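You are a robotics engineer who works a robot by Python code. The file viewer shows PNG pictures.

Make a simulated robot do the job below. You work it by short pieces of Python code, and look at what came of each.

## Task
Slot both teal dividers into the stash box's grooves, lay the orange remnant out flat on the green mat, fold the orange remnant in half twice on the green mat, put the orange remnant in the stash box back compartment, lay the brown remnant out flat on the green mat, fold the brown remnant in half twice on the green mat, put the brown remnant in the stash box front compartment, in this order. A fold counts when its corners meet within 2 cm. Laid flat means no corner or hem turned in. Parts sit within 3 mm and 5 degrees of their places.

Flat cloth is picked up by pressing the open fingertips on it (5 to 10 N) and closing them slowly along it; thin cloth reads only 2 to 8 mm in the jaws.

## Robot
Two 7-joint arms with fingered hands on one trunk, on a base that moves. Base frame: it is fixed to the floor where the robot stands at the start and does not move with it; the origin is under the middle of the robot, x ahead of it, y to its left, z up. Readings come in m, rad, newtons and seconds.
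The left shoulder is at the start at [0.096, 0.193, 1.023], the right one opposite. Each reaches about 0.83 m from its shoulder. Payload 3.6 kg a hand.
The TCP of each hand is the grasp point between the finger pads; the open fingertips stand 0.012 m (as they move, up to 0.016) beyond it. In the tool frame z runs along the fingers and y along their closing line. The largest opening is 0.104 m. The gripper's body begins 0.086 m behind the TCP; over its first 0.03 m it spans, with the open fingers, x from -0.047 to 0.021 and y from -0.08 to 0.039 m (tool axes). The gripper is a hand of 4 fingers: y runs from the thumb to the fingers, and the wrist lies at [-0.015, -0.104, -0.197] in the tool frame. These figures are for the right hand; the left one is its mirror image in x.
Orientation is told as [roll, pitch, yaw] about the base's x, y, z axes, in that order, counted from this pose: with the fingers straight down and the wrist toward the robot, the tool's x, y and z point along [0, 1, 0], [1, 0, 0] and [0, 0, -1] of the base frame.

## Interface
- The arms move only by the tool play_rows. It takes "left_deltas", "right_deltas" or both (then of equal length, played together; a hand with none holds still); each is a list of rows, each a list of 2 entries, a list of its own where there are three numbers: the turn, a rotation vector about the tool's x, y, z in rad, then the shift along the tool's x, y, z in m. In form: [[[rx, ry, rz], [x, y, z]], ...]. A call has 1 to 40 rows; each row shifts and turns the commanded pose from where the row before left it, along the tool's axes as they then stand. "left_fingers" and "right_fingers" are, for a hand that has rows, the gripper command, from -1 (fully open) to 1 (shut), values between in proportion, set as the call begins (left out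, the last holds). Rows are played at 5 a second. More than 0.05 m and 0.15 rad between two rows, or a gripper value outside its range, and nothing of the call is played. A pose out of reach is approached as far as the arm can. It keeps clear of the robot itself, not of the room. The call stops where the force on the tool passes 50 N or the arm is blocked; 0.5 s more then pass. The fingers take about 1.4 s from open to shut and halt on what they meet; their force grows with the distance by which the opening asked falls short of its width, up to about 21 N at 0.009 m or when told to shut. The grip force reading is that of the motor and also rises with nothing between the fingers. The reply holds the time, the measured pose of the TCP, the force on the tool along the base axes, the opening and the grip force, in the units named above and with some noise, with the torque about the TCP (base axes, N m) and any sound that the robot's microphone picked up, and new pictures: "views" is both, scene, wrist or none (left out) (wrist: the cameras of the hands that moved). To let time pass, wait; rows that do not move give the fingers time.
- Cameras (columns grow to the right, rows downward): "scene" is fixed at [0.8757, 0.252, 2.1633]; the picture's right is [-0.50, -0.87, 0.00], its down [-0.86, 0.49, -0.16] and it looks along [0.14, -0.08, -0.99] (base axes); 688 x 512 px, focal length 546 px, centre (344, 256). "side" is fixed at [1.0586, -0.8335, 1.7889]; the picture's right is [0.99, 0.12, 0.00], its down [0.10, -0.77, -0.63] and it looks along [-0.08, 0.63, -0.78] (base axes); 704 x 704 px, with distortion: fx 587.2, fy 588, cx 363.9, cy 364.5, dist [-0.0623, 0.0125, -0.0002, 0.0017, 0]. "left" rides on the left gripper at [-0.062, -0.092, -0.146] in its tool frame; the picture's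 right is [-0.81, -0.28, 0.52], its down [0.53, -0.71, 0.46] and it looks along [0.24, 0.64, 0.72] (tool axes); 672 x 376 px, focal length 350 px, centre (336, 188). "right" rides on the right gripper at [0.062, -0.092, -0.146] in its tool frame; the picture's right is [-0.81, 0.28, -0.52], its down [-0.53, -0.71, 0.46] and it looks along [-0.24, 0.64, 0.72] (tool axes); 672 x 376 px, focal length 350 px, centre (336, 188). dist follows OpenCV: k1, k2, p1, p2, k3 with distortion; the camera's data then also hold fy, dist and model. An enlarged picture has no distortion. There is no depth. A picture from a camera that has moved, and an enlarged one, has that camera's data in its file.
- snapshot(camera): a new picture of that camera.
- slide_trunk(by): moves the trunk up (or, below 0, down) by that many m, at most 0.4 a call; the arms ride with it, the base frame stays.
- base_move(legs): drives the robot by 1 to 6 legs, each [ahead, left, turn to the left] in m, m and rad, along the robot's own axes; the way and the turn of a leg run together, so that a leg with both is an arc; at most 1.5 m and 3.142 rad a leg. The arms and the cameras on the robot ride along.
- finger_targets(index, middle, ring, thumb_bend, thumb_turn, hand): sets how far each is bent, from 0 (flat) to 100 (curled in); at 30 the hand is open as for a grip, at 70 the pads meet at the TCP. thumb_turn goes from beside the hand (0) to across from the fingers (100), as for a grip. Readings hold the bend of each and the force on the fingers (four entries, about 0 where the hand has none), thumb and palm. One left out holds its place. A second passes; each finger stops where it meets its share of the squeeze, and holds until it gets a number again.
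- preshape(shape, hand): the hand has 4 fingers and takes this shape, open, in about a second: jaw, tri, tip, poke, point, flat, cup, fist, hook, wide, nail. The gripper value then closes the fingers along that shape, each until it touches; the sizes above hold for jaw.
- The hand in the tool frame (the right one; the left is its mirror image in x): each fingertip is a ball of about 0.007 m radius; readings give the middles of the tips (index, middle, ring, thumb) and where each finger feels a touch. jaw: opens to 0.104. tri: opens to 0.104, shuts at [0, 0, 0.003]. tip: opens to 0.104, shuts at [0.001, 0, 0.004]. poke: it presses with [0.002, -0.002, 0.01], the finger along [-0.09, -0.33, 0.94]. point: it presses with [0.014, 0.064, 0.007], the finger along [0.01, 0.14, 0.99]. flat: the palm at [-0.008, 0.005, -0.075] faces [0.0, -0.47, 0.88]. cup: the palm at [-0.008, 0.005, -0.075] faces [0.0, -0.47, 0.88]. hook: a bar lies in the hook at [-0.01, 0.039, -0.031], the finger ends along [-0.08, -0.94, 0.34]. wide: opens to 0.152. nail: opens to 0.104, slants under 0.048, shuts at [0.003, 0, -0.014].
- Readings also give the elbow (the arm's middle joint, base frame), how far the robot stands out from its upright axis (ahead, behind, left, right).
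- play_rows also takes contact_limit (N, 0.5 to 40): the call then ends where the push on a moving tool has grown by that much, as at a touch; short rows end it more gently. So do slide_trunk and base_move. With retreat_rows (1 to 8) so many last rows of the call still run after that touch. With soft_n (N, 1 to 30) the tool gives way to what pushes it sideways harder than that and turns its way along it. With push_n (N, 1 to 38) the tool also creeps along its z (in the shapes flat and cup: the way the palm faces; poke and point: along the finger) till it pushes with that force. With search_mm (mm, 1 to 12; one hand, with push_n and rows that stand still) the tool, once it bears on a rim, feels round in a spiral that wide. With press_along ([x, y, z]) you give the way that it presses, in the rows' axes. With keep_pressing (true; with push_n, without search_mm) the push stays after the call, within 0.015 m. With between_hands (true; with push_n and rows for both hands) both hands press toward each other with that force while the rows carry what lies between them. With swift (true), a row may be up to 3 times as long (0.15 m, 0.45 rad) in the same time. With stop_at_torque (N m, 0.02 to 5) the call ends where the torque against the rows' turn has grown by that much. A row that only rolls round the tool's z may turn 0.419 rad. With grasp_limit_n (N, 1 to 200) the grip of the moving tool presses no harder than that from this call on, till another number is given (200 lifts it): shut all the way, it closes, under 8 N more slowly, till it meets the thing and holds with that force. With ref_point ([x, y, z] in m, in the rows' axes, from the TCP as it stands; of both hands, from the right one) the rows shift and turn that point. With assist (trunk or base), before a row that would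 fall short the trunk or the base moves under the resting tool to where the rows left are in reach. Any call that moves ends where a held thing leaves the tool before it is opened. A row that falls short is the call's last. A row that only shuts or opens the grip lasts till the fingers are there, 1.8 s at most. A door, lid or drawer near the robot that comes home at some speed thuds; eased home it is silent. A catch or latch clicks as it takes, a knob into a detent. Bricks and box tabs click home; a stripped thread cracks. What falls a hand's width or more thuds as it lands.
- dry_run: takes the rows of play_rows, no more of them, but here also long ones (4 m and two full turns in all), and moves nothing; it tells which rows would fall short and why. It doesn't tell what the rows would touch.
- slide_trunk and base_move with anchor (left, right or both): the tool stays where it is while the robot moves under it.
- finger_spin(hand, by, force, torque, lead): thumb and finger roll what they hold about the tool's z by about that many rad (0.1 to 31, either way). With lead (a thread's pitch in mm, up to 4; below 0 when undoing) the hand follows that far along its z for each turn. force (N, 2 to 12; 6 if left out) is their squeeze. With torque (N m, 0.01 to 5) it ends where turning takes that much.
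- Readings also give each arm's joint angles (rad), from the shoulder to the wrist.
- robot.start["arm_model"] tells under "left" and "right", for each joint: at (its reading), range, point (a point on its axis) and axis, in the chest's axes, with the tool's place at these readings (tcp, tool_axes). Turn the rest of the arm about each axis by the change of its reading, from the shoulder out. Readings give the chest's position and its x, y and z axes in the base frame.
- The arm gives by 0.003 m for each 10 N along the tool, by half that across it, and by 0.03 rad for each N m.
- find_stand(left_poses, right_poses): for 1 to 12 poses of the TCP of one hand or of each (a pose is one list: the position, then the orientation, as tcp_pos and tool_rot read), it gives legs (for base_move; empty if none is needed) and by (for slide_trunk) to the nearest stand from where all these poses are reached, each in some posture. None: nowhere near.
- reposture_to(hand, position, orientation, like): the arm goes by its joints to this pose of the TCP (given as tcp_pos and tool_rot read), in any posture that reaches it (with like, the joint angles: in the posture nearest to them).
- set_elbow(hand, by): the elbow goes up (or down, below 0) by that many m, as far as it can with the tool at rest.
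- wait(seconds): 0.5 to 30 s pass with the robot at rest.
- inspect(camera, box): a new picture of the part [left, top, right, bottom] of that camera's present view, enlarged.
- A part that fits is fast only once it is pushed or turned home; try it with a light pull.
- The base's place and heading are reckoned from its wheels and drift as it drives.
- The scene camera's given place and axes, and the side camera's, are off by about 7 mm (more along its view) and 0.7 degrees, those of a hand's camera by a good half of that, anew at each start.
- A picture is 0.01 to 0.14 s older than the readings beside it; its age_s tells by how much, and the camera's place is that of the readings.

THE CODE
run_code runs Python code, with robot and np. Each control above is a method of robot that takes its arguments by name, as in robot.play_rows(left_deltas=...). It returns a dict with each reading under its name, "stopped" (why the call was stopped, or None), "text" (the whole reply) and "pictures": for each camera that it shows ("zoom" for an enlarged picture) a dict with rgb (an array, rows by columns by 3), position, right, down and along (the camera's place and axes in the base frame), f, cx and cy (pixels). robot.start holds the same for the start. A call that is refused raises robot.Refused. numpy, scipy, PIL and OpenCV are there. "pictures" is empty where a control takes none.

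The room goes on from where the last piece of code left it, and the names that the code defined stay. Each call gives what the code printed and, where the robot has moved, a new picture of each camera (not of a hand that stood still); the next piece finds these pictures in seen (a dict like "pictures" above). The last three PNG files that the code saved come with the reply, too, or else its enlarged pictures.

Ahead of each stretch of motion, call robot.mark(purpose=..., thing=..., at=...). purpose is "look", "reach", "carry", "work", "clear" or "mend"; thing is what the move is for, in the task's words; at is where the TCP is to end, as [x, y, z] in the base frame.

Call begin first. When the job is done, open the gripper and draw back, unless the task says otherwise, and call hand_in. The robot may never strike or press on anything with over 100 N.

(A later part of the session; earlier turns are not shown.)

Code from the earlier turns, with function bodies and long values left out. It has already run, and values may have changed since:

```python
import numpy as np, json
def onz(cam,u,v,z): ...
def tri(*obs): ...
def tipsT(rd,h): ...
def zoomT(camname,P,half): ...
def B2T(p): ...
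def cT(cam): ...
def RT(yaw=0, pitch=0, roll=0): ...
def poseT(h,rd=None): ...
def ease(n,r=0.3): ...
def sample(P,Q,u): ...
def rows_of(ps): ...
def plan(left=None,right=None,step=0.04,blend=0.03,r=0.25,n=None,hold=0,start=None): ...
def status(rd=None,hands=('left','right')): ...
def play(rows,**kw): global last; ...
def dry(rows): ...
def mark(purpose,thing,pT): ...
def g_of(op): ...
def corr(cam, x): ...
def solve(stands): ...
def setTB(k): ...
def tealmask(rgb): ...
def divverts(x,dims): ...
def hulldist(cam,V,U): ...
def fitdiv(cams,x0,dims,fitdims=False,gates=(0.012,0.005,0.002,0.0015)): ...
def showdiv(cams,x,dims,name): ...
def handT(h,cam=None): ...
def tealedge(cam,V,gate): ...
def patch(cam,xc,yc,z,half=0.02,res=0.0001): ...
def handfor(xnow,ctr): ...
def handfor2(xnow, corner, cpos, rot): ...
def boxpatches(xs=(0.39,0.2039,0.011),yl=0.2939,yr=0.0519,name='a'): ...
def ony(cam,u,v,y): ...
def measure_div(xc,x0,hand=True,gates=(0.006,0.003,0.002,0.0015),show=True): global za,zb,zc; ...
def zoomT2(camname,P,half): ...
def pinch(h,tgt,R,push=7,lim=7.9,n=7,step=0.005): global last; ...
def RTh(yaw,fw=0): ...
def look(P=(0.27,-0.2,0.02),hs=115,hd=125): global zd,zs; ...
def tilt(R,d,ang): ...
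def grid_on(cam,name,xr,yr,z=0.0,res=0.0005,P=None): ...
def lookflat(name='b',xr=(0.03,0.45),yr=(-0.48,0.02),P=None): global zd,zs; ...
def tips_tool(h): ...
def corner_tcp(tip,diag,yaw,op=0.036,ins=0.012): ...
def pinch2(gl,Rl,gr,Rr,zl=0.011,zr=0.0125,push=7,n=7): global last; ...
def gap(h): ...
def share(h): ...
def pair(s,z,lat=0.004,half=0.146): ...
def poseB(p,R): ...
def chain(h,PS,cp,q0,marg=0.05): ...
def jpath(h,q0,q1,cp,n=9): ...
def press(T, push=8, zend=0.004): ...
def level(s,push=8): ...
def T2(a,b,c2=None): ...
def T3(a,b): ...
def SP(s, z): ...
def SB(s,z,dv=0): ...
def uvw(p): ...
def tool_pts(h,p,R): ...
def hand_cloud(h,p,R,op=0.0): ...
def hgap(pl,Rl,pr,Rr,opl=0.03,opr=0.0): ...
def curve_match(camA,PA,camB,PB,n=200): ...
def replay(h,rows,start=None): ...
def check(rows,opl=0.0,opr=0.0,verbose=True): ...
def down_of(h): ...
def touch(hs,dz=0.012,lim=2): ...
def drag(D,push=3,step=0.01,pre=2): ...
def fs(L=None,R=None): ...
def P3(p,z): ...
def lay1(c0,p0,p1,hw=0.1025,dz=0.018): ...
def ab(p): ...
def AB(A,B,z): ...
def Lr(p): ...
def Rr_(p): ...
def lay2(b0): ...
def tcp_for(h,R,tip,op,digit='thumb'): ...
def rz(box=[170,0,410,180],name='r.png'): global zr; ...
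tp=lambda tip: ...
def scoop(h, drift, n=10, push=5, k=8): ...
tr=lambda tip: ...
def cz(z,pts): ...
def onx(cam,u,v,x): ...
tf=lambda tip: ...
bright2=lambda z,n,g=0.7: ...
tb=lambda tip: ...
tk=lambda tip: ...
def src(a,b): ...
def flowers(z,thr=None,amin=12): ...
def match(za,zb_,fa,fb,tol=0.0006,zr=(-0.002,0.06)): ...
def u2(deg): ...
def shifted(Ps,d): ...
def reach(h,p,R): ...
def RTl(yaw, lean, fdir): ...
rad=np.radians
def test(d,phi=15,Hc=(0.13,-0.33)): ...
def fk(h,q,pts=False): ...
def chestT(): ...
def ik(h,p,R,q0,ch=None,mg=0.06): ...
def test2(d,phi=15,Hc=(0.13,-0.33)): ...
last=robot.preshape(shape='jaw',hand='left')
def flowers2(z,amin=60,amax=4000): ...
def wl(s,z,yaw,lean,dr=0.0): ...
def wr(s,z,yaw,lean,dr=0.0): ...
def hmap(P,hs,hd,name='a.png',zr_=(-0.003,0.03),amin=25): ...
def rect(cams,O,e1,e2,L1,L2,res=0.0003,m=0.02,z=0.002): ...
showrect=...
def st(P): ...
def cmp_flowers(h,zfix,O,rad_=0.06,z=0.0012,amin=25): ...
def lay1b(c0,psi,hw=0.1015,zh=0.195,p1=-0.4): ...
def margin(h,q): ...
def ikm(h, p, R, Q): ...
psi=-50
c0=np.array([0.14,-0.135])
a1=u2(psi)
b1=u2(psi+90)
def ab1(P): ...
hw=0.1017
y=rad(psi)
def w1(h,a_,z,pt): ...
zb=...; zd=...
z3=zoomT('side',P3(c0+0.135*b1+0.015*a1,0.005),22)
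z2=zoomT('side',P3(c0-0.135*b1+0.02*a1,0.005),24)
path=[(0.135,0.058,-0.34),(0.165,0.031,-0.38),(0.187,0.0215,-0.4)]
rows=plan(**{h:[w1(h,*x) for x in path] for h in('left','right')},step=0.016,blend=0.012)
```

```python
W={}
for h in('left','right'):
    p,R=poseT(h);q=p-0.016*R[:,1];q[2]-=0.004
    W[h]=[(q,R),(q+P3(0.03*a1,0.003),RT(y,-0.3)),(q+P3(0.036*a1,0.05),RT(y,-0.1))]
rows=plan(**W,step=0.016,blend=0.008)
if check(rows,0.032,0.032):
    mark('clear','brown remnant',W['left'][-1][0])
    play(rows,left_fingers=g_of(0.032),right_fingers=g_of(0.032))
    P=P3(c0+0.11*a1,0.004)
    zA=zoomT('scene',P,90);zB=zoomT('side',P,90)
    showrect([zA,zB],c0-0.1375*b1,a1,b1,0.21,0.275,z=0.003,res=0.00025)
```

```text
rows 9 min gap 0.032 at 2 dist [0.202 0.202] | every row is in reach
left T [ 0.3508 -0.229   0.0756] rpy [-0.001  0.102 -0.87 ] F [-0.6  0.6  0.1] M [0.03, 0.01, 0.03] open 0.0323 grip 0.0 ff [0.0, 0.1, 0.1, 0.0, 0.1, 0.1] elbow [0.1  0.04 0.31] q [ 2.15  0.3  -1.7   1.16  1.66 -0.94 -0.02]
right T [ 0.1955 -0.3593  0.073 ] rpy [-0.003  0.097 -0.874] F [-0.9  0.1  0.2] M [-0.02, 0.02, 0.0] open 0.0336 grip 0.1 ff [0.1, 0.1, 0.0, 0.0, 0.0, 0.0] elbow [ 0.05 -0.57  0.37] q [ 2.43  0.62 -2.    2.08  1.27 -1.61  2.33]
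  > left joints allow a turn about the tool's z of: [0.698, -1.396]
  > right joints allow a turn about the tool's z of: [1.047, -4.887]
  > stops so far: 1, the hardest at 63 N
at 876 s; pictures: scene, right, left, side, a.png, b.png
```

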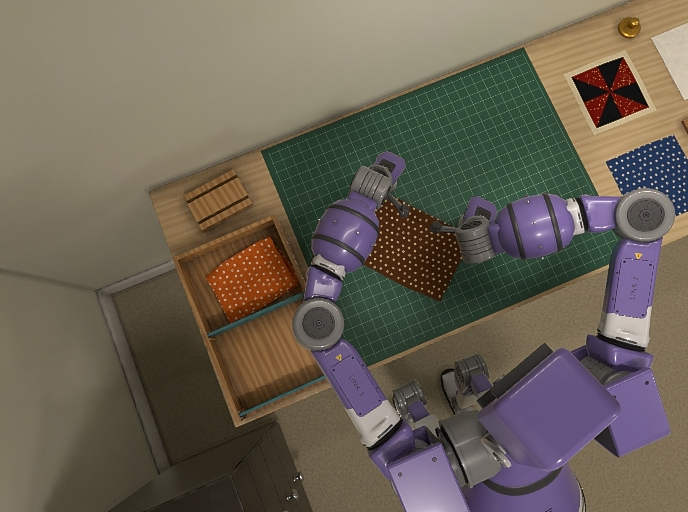

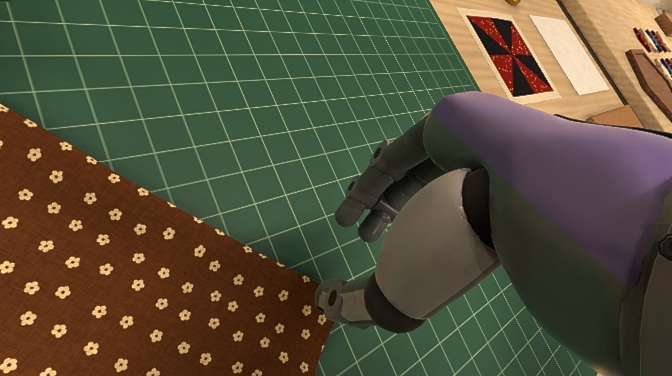

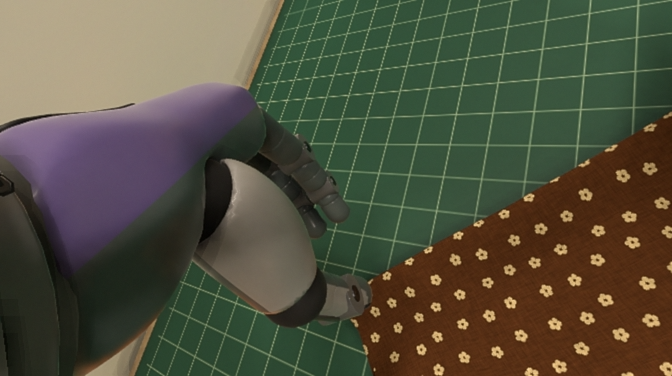

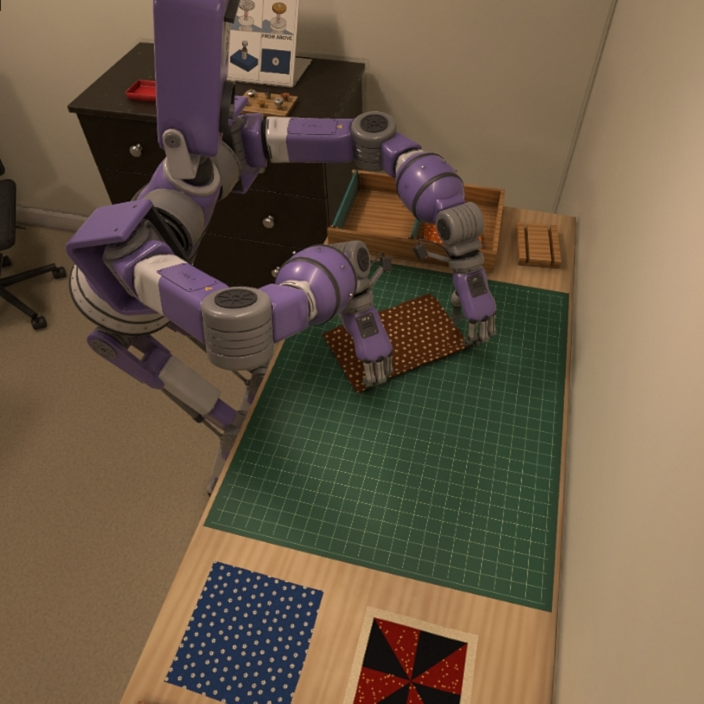

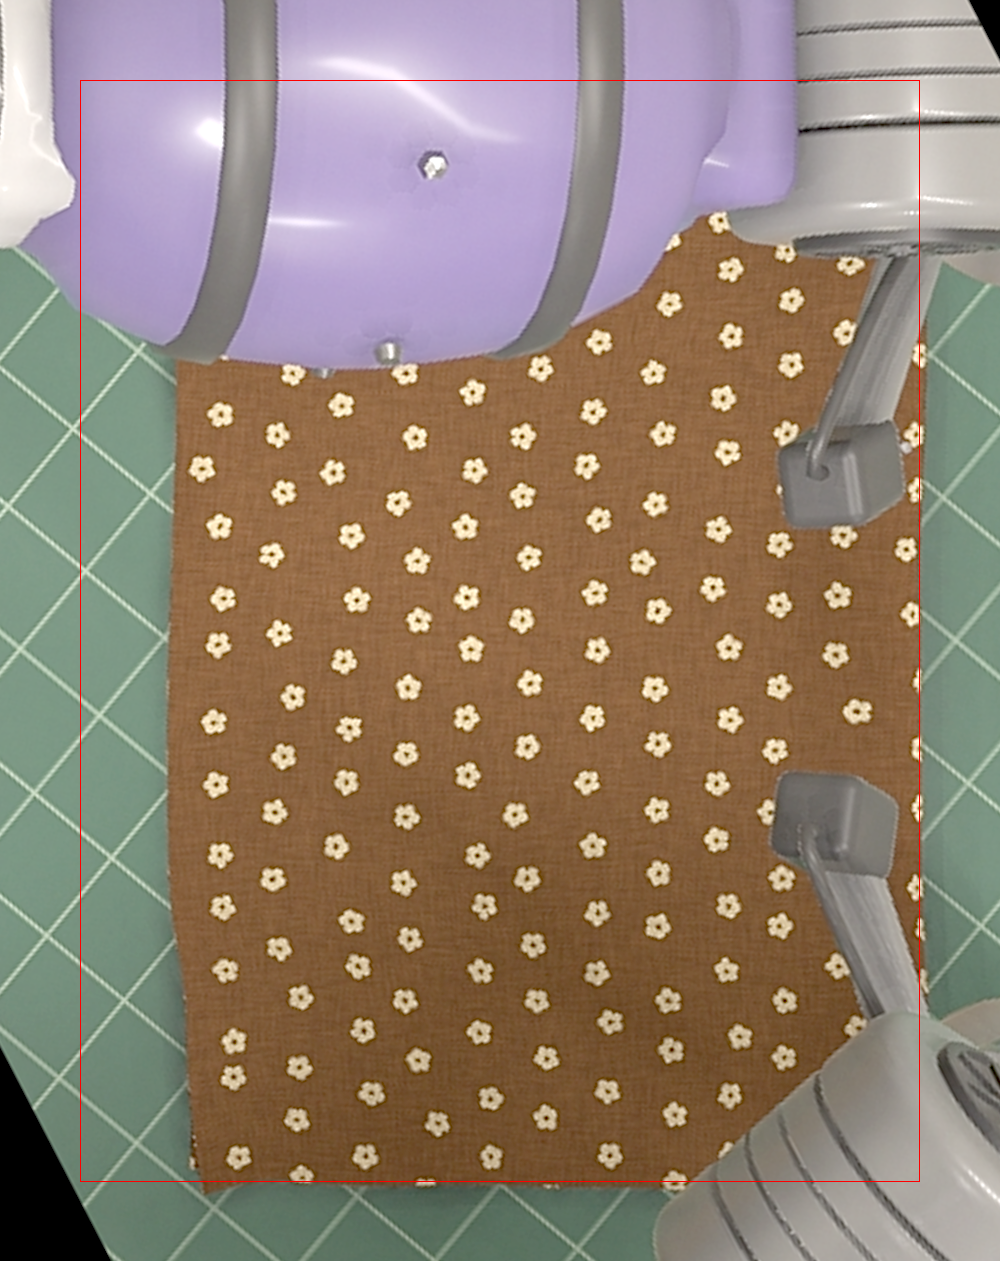

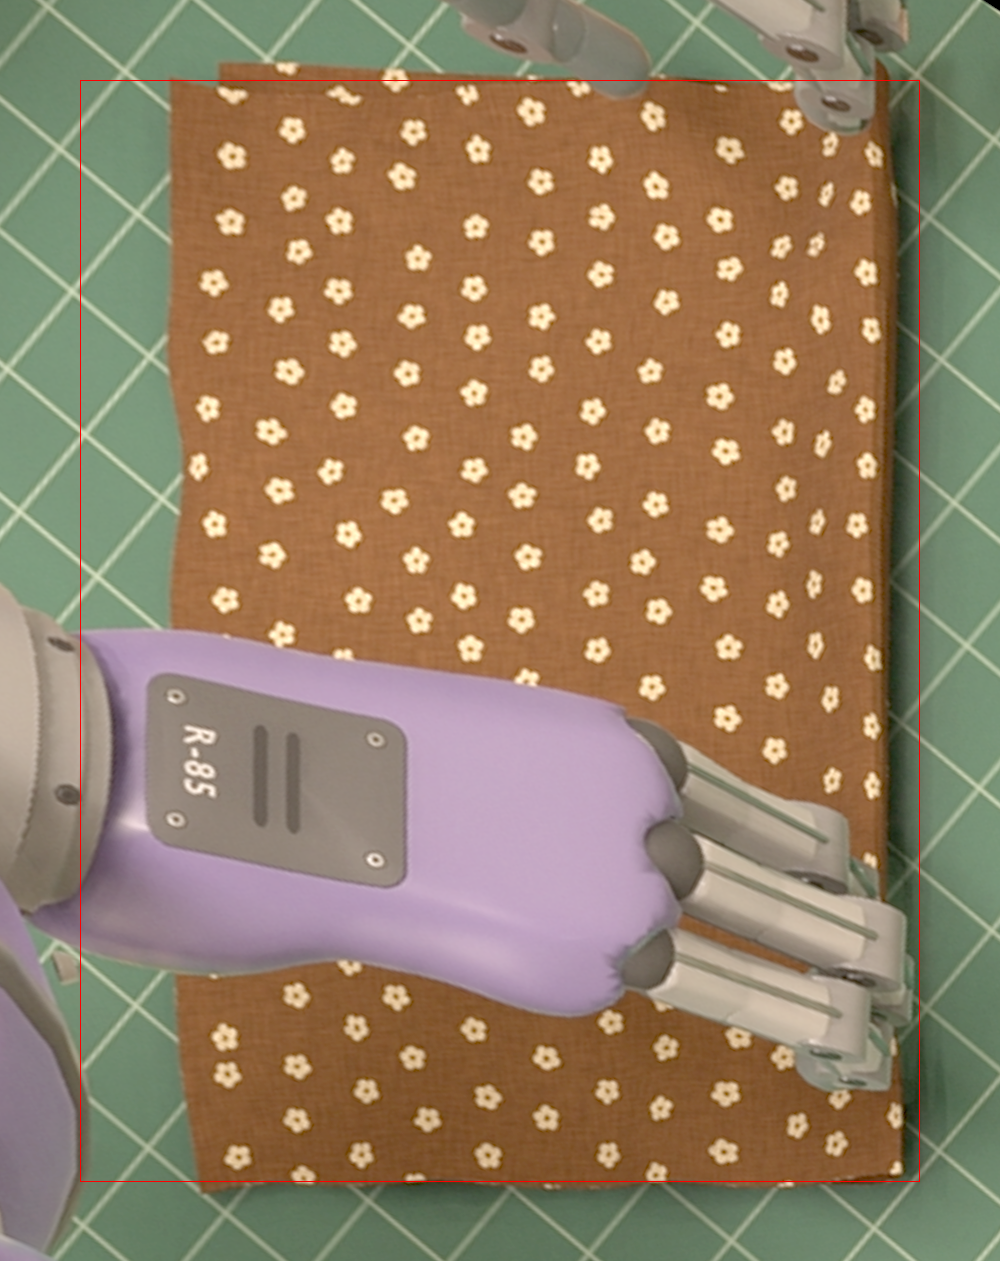

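```python
def pair(c,yawdeg,hw_,z,roll=0.0,pitch=0.0):
    bb=u2(yawdeg+90);yy=rad(yawdeg)
    return {'left':(P3(np.array(c)+hw_*bb,z),RT(yy,pitch,-roll)),'right':(P3(np.array(c)-hw_*bb,z),RT(yy,pitch,roll))}
def AB1(A_,B_): return c0+A_*a1+B_*b1
cen=AB1(0.1195,0.0);cnow=(poseT('left')[0][:2]+poseT('right')[0][:2])/2
ROLL=0.105;HW2=0.067
ws=[pair(cnow*0.7+cen*0.3,-25,0.095,0.085,0.03,-0.03),pair(cnow*0.4+cen*0.6,5,0.087,0.085,0.07),pair(cen*0.9+cnow*0.1,33,0.076,0.07,ROLL),pair(cen,40,HW2,0.04,ROLL,0.003)]
rows=plan(left=[w['left'] for w in ws],right=[w['right'] for w in ws],step=0.04,blend=0.02)
check(rows,0.07,0.07)
for h in('left','right'):
    Q=np.array(last[h+'_joint angles'])
    for w in ws: Q,e=ikm(h,*w[h],Q)
    print(h,Q.round(2),e.round(4),margin(h,Q))
```

```text
rows 17 min gap 0.001 at 16 dist [0.134 0.201] | every row is in reach
left [ 2.3   0.32 -1.97  2.11  1.08 -1.66  2.56] 0.0 (np.float64(0.3493836277678597), 6)
right [ 2.3   0.72 -2.02  1.8   1.4  -0.59  0.53] 0.0 (np.float64(0.5484556644273058), 3)
at 876 s; pictures: scene, side
```

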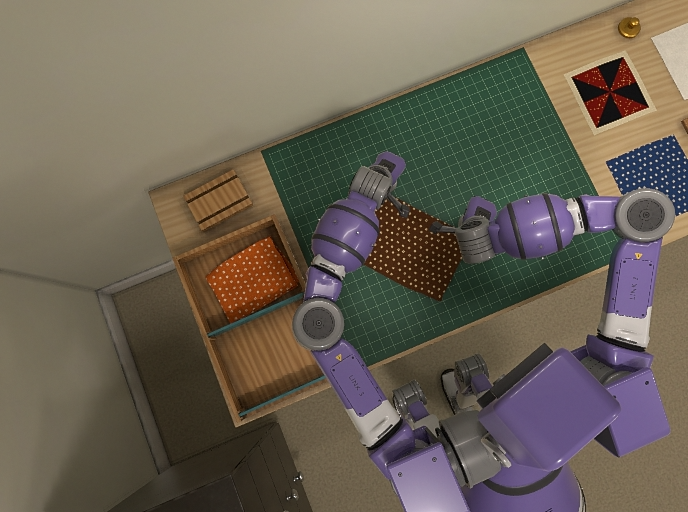

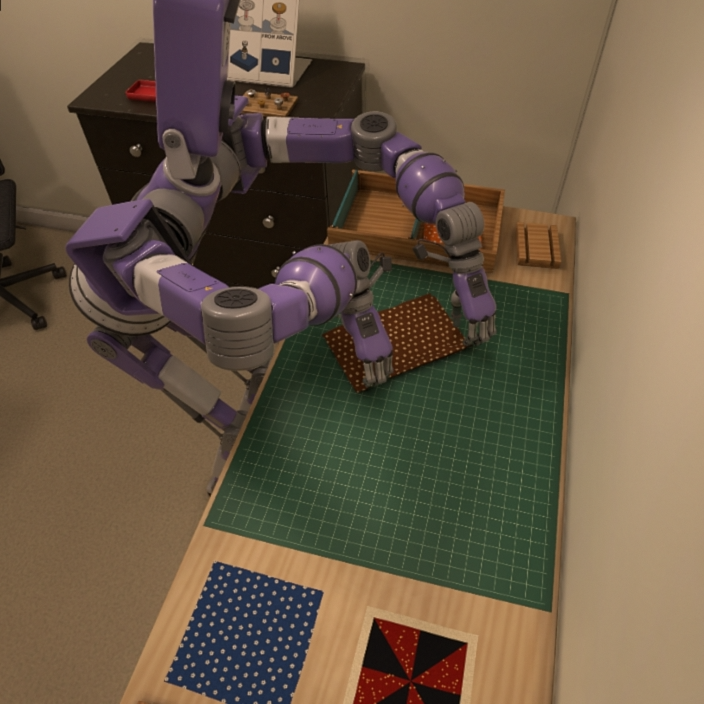

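```python
ROLL=0.115;HW2=0.0675
ws=[pair(cnow*0.7+cen*0.3,-25,0.096,0.085,0.03,-0.03),pair(cnow*0.4+cen*0.6,5,0.089,0.085,0.08),pair(cen*0.9+cnow*0.1,33,0.079,0.07,ROLL),pair(cen,40,HW2+0.002,0.04,ROLL,0.003)]
rows=plan(left=[w['left'] for w in ws],right=[w['right'] for w in ws],step=0.04,blend=0.02)
if check(rows,0.07,0.07):
    mark('reach','brown remnant',P3(cen+HW2*u2(130),0.013))
    play(rows,left_fingers=g_of(0.07),right_fingers=g_of(0.07))
    P=P3(c0+0.11*a1,0.004)
    zA=zoomT('scene',P,90);zB=zoomT('side',P,90)
    tp=[t for h in('left','right') for t in tipsT(last,h)]
    showrect([zA,zB],c0-0.1375*b1,a1,b1,0.21,0.275,tp,z=0.003,res=0.00025)
    print([ab1(t) for t in tp])
```

```text
rows 17 min gap 0.002 at 16 dist [0.139 0.201] | every row is in reach
left T [ 0.1746 -0.1736  0.0388] rpy [-0.113 -0.004  0.693] F [0.2 0.6 0.8] M [0.01, 0.05, 0.01] open 0.0682 grip 0.1 ff [0.0, 0.1, 0.1, 0.0, 0.1, 0.0] elbow [0.09 0.06 0.3 ] q [ 2.19  0.37 -1.86  2.13  1.   -1.77  2.5 ]
right T [ 0.2605 -0.2802  0.0418] rpy [ 0.117 -0.001  0.694] F [-1.4  0.7  0.9] M [-0.01, -0.02, 0.03] open 0.0702 grip 0.1 ff [0.1, 0.0, 0.0, 0.0, 0.1, 0.0] elbow [ 0.04 -0.59  0.34] q [ 2.35  0.72 -2.06  1.81  1.44 -0.56  0.53]
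  > left joints allow a turn about the tool's z of: [1.745, -0.698]
  > right joints allow a turn about the tool's z of: [2.967, 0.0]
  > stops so far: 1, the hardest at 63 N
[array([0.0585, 0.0432, 0.0361]), array([0.0414, 0.0434, 0.0342]), array([0.0252, 0.0443, 0.0361]), array([ 0.0523, -0.0415,  0.0359]), array([0.1823, 0.0408, 0.0389]), array([0.1989, 0.041 , 0.0372]), array([0.2158, 0.0417, 0.0387]), array([ 0.1884, -0.0441,  0.0389])]
at 880 s; pictures: scene, right, left, side, a.png, b.png
```

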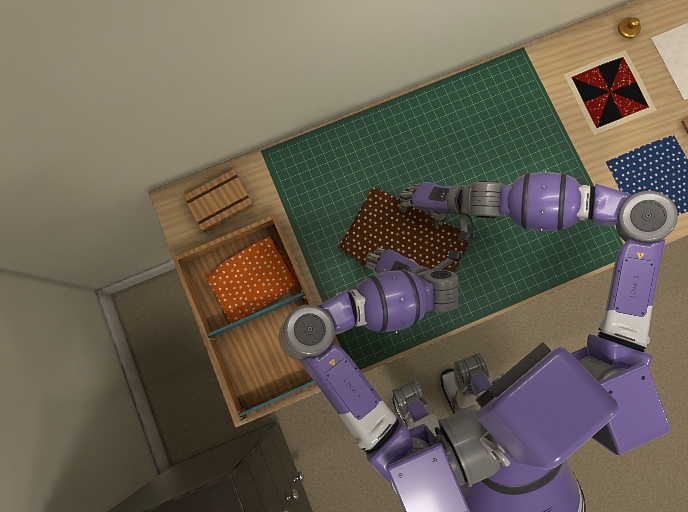

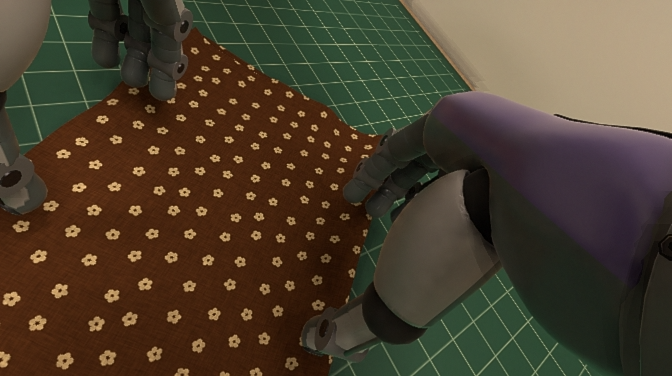

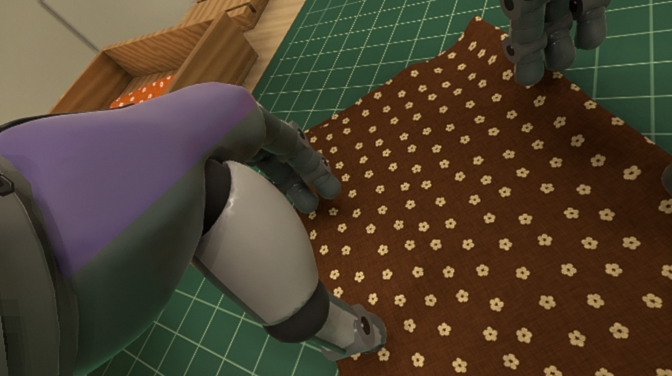

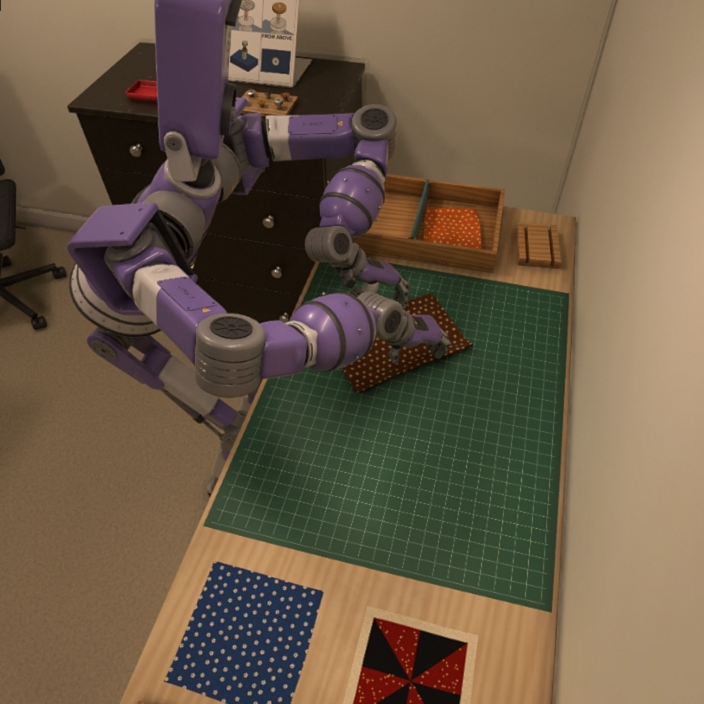

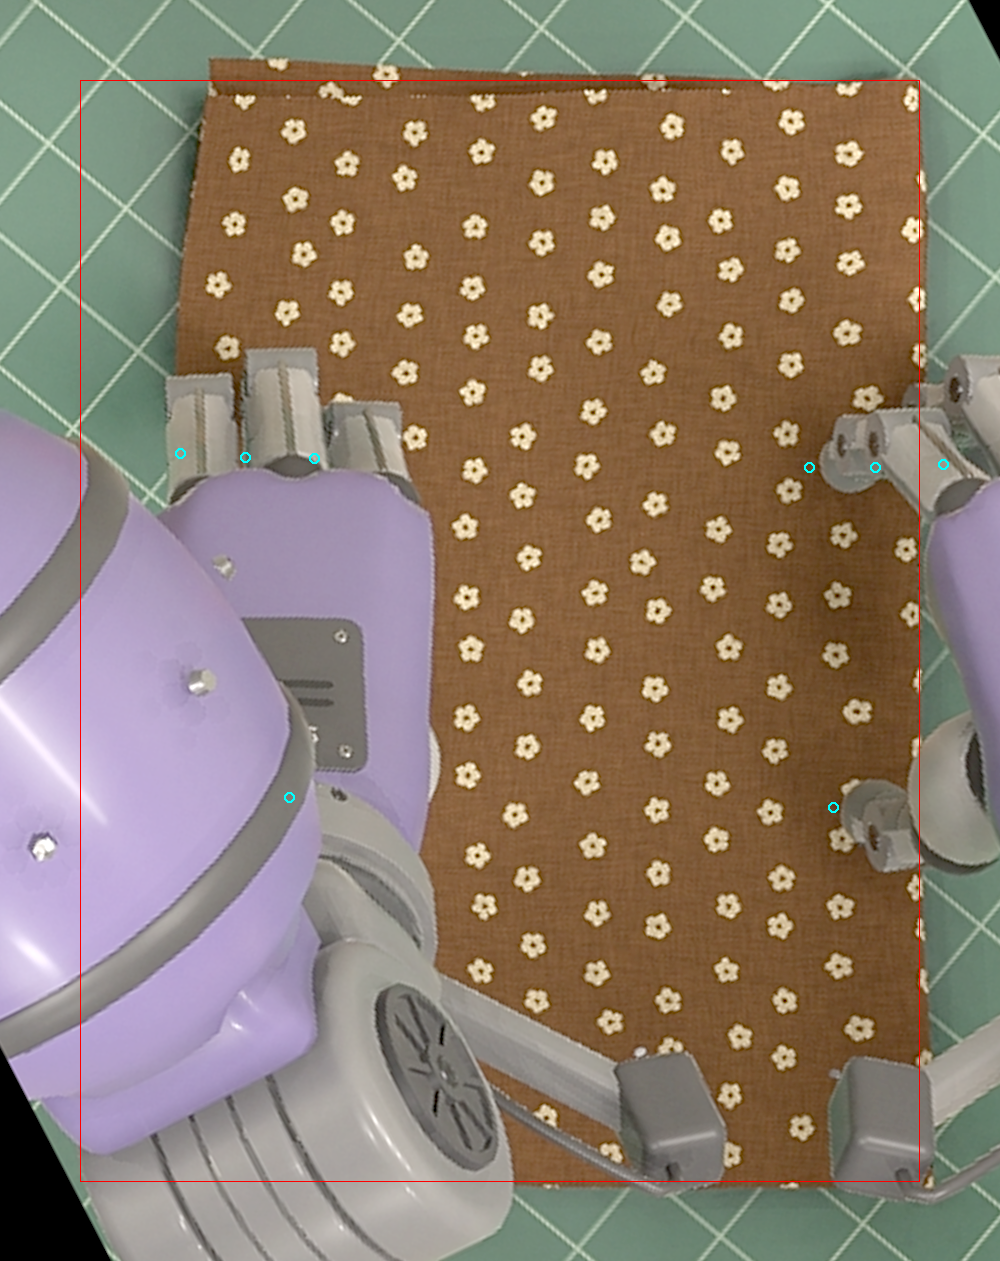

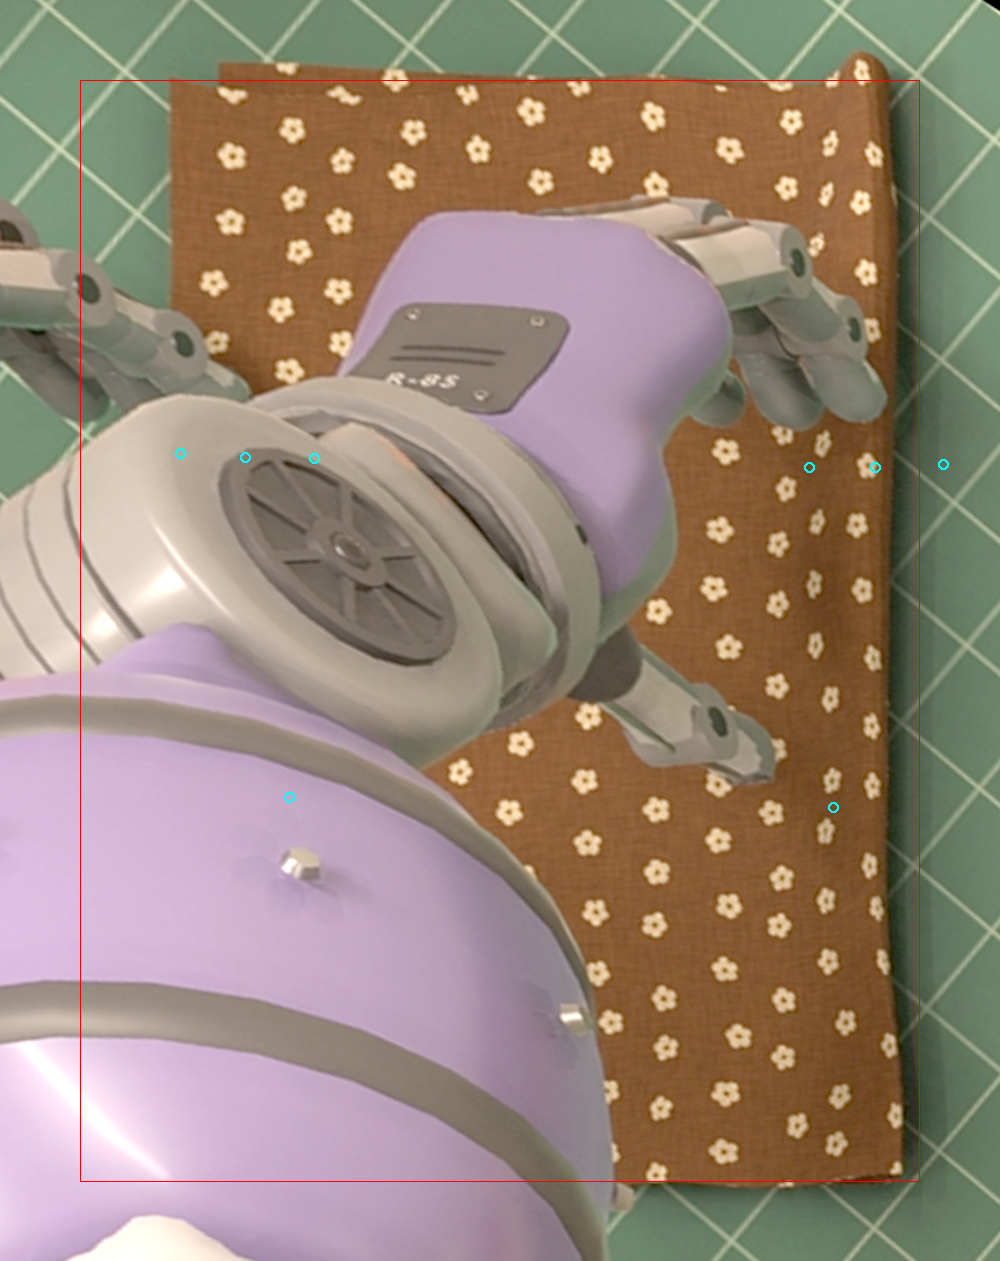

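```python
for h,g in(('left',AB1(0.085,0.0)),('right',AB1(0.135,0.0))):
    for nm,zf in(('scene',zoomT('scene',P3(g,0.003),45)),):
        try:
            m_,n_,sd=cmp_flowers(h,zf,g,0.045,0.0035);print(h,nm,'hand-fixed along a,b',(m_@a1).round(4),(m_@b1).round(4),n_,sd.round(4))
        except Exception as e: print(h,nm,e)
    print(ab1(poseT(h)[0]))
z1,z2=hmap(P3(AB1(0.17,0.0),0.004),42,42,zr_=(-0.002,0.02))
```

```text
left scene hand-fixed along a,b -0.0003 -0.0009 13 [0.0003 0.0003]
[0.0518 0.0017 0.0388]
right scene hand-fixed along a,b -0.0004 -0.0 27 [0.0002 0.0003]
[ 0.1887 -0.001   0.0418]
at 880 s; pictures: c.png, a.png
```

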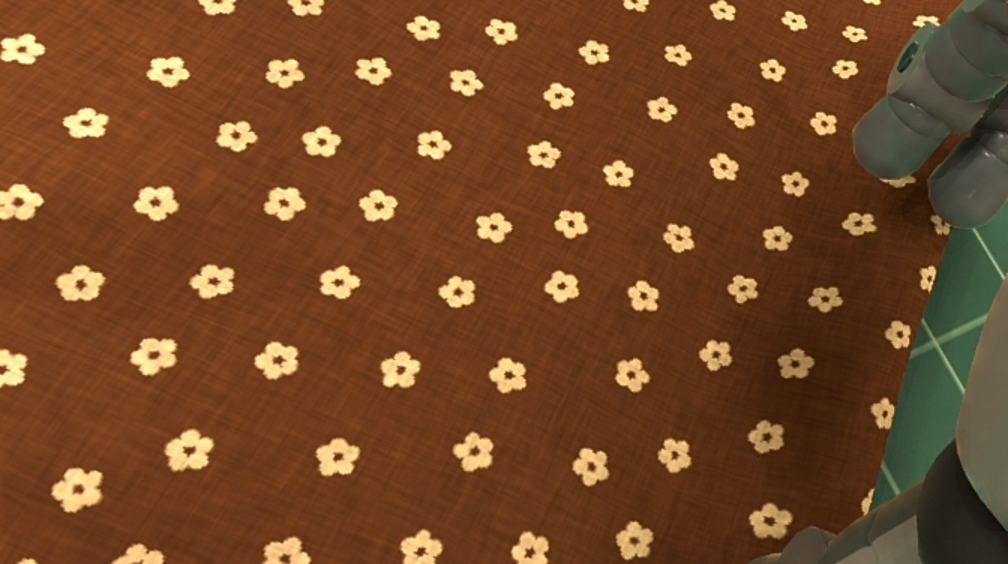

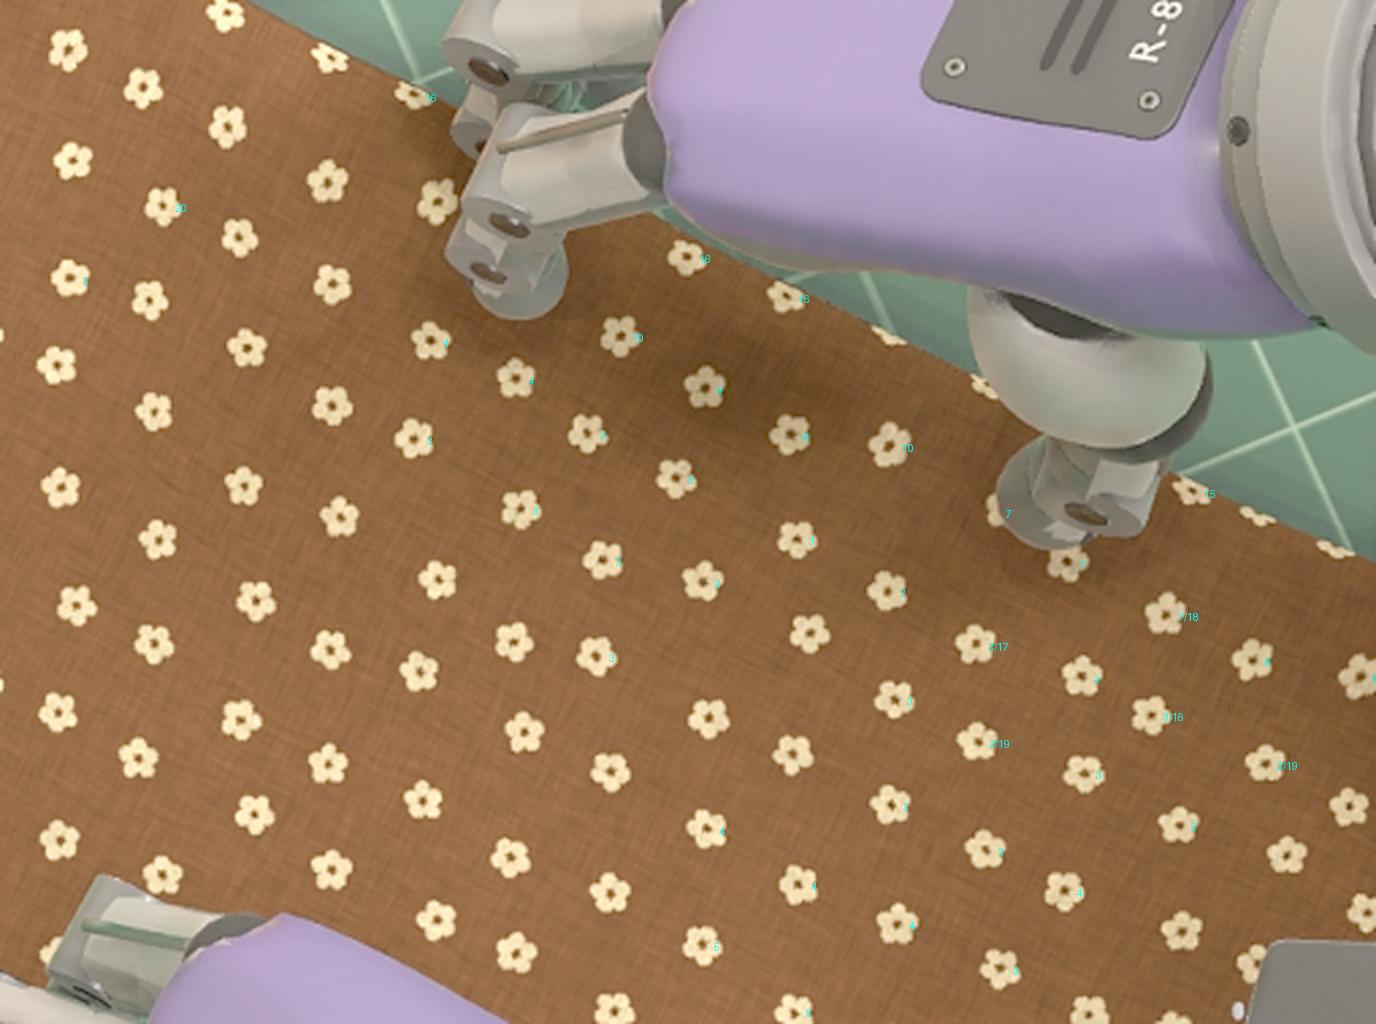

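```python
status()
```

```text
left T [ 0.1746 -0.1736  0.0388] rpy [-0.113 -0.004  0.693] F [0.2 0.6 0.8] M [0.01, 0.05, 0.01] open 0.0682 grip 0.1 ff [0.0, 0.1, 0.1, 0.0, 0.1, 0.0] elbow [0.09 0.06 0.3 ] q [ 2.19  0.37 -1.86  2.13  1.   -1.77  2.5 ]
right T [ 0.2605 -0.2802  0.0418] rpy [ 0.117 -0.001  0.694] F [-1.4  0.7  0.9] M [-0.01, -0.02, 0.03] open 0.0702 grip 0.1 ff [0.1, 0.0, 0.0, 0.0, 0.1, 0.0] elbow [ 0.04 -0.59  0.34] q [ 2.35  0.72 -2.06  1.81  1.44 -0.56  0.53]
  > left joints allow a turn about the tool's z of: [1.745, -0.698]
  > right joints allow a turn about the tool's z of: [2.967, 0.0]
  > stops so far: 1, the hardest at 63 N
at 880 s; pictures: none, as the robot has not moved
```

```python
P=P3(c0+0.11*a1,0.004)
zA=zoomT('scene',P,90);zB=zoomT('side',P,90)
tp=[t for h in('left','right') for t in tipsT(last,h)]
showrect([zA,zB],c0-0.1375*b1,a1,b1,0.21,0.275,tp,z=0.003,res=0.00025)
s_=robot.snapshot(camera='side')
from PIL import Image
Image.fromarray(s_['pictures']['side']['rgb']).save('c.png')
print([ab1(t) for t in tp])
```

```text
[array([0.0585, 0.0432, 0.0361]), array([0.0414, 0.0434, 0.0342]), array([0.0252, 0.0443, 0.0361]), array([ 0.0523, -0.0415,  0.0359]), array([0.1823, 0.0408, 0.0389]), array([0.1989, 0.041 , 0.0372]), array([0.2158, 0.0417, 0.0387]), array([ 0.1884, -0.0441,  0.0389])]
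at 880 s; pictures: a.png, b.png, c.png
```

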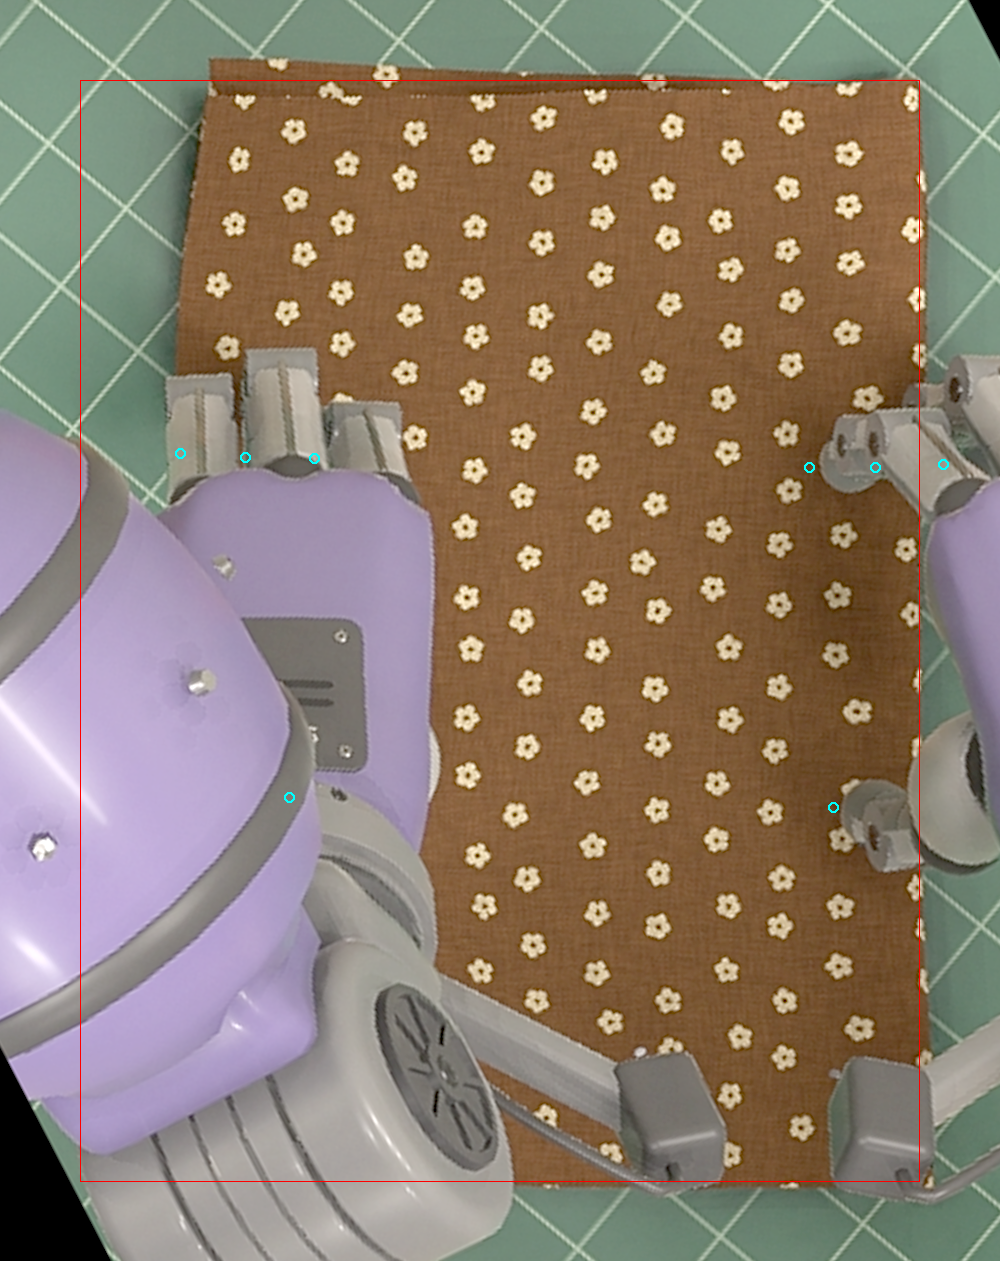

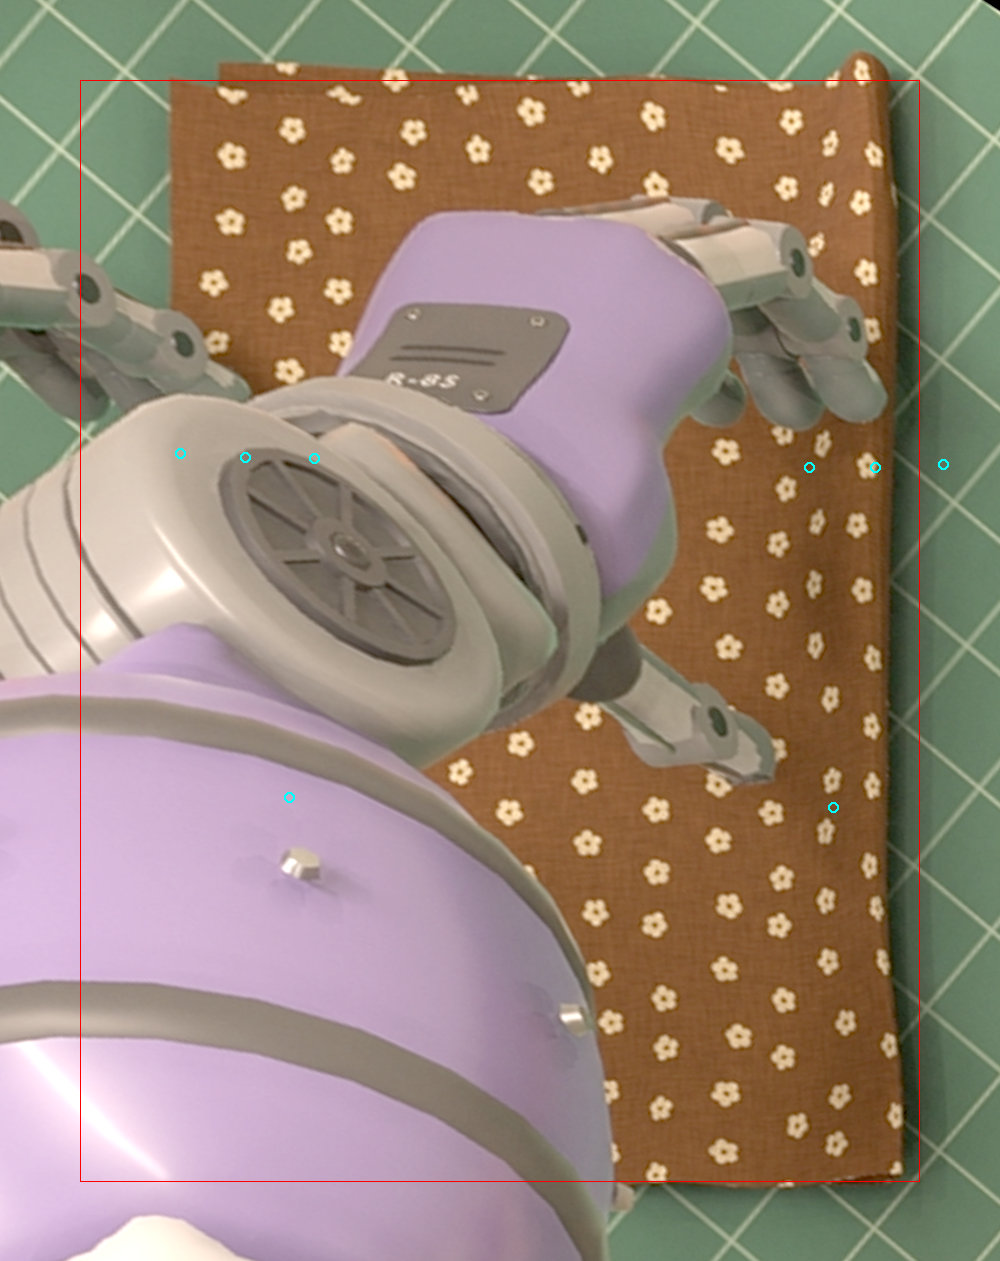

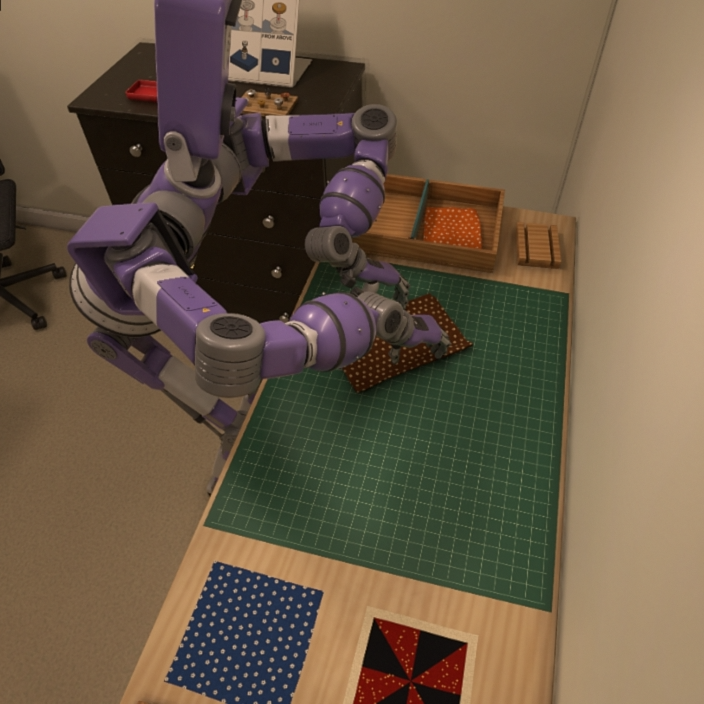

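```python
g2l=AB1(0.0525,-0.002);g2r=AB1(0.187,-0.0015)
Rl2=RT(rad(40),0.003,-ROLL);Rr2=RT(rad(40),0.003,ROLL)
rows=plan(left=[(P3(g2l,0.021),Rl2)],right=[(P3(g2r,0.021),Rr2)],n=3)
if check(rows,0.07,0.07):
    mark('reach','brown remnant',P3(g2l,0.013))
    play(rows)
    s=press({'left':(g2l,Rl2),'right':(g2r,Rr2)})
    print([ab1(poseT(h)[0]) for h in('left','right')])
    for h in('left','right'): print(h,[ab1(t) for t in tipsT(last,h)])
```

```text
rows 3 min gap 0.002 at 1 dist [0.135 0.136] | every row is in reach
left T [ 0.171  -0.176   0.0209] rpy [-0.113 -0.003  0.703] F [ 0.7 -0.   0.8] M [0.02, -0.03, -0.02] open 0.0682 grip 0.1 ff [0.0, 0.0, 0.1, 0.0, 0.0, 0.1] elbow [0.1  0.06 0.29] q [ 2.15  0.36 -1.88  2.12  0.96 -1.77  2.53]
right T [ 0.2605 -0.2786  0.0187] rpy [ 0.117 -0.001  0.704] F [-0.3  0.9 -0.5] M [0.0, -0.02, 0.02] open 0.0702 grip 0.0 ff [0.0, 0.0, 0.0, 0.0, 0.0, 0.0] elbow [ 0.05 -0.59  0.33] q [ 2.3   0.7  -2.07  1.79  1.39 -0.53  0.55]
  > left joints allow a turn about the tool's z of: [1.92, -0.698]
  > right joints allow a turn about the tool's z of: [2.967, 0.0]
  > stops so far: 1, the hardest at 63 N
STOPPED: stopped in row 3 (right hand): the force on the tool changed by as much as was asked; the commanded pose now lies on the row's line, as far along as the tool got
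left T [ 0.171  -0.1765  0.015 ] rpy [-0.113 -0.005  0.703] F [-0.4  0.2  0. ] M [-0.01, -0.05, 0.0] open 0.0685 grip 0.0 ff [0.0, 0.1, 0.1, 0.0, 0.0, 0.0] elbow [0.09 0.06 0.3 ] q [ 2.15  0.35 -1.9   2.11  0.96 -1.75  2.54]
right T [ 0.2594 -0.2781  0.017 ] rpy [ 0.115 -0.009  0.705] F [-0.1 -0.6  0.5] M [0.02, -0.04, -0.03] open 0.0703 grip 0.0 ff [0.0, 0.0, 0.0, 0.0, 0.1, 0.0] elbow [ 0.04 -0.59  0.32] q [ 2.29  0.71 -2.07  1.8   1.36 -0.52  0.56]
  > left joints allow a turn about the tool's z of: [1.92, -0.698]
  > right joints allow a turn about the tool's z of: [2.967, 0.0]
  > stops so far: 1, the hardest at 63 N
  > stopped in row 3 (right hand): the force on the tool changed by as much as was asked; the commanded pose now lies on the row's line, as far along as the tool got
left T [ 0.1713 -0.1762  0.0124] rpy [-0.115 -0.013  0.705] F [-0.9  0.9  6.5] M [0.12, -0.13, 0.03] open 0.0693 grip 0.0 ff [0.0, 0.0, 0.0, 0.0, 0.1, 0.1] elbow [0.09 0.06 0.29] q [ 2.15  0.34 -1.91  2.11  0.95 -1.75  2.55]
right T [ 0.2599 -0.2782  0.0145] rpy [ 0.113 -0.018  0.701] F [-0.1 -1.4  5.8] M [0.06, -0.24, -0.02] open 0.0702 grip 0.1 ff [0.0, 0.0, 0.0, 0.0, 0.0, 0.0] elbow [ 0.05 -0.59  0.32] q [ 2.28  0.71 -2.07  1.8   1.35 -0.52  0.57]
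  > left joints allow a turn about the tool's z of: [1.92, -0.698]
  > right joints allow a turn about the tool's z of: [2.967, 0.0]
  > stops so far: 1, the hardest at 63 N
{'left': (0.0268, 6.5), 'right': (0.0403, 5.8)}
[array([ 0.0517, -0.0025,  0.0124]), array([ 0.1868, -0.0002,  0.0145])]
left [array([0.0579, 0.0392, 0.0101]), array([0.0408, 0.0392, 0.0082]), array([0.0245, 0.0399, 0.0101]), array([ 0.0527, -0.0457,  0.0091])]
right [array([0.1801, 0.0417, 0.0123]), array([0.198 , 0.0426, 0.0117]), array([0.2153, 0.0431, 0.0126]), array([ 0.1867, -0.0432,  0.011 ])]
at 883 s; pictures: scene, right, left, side
```

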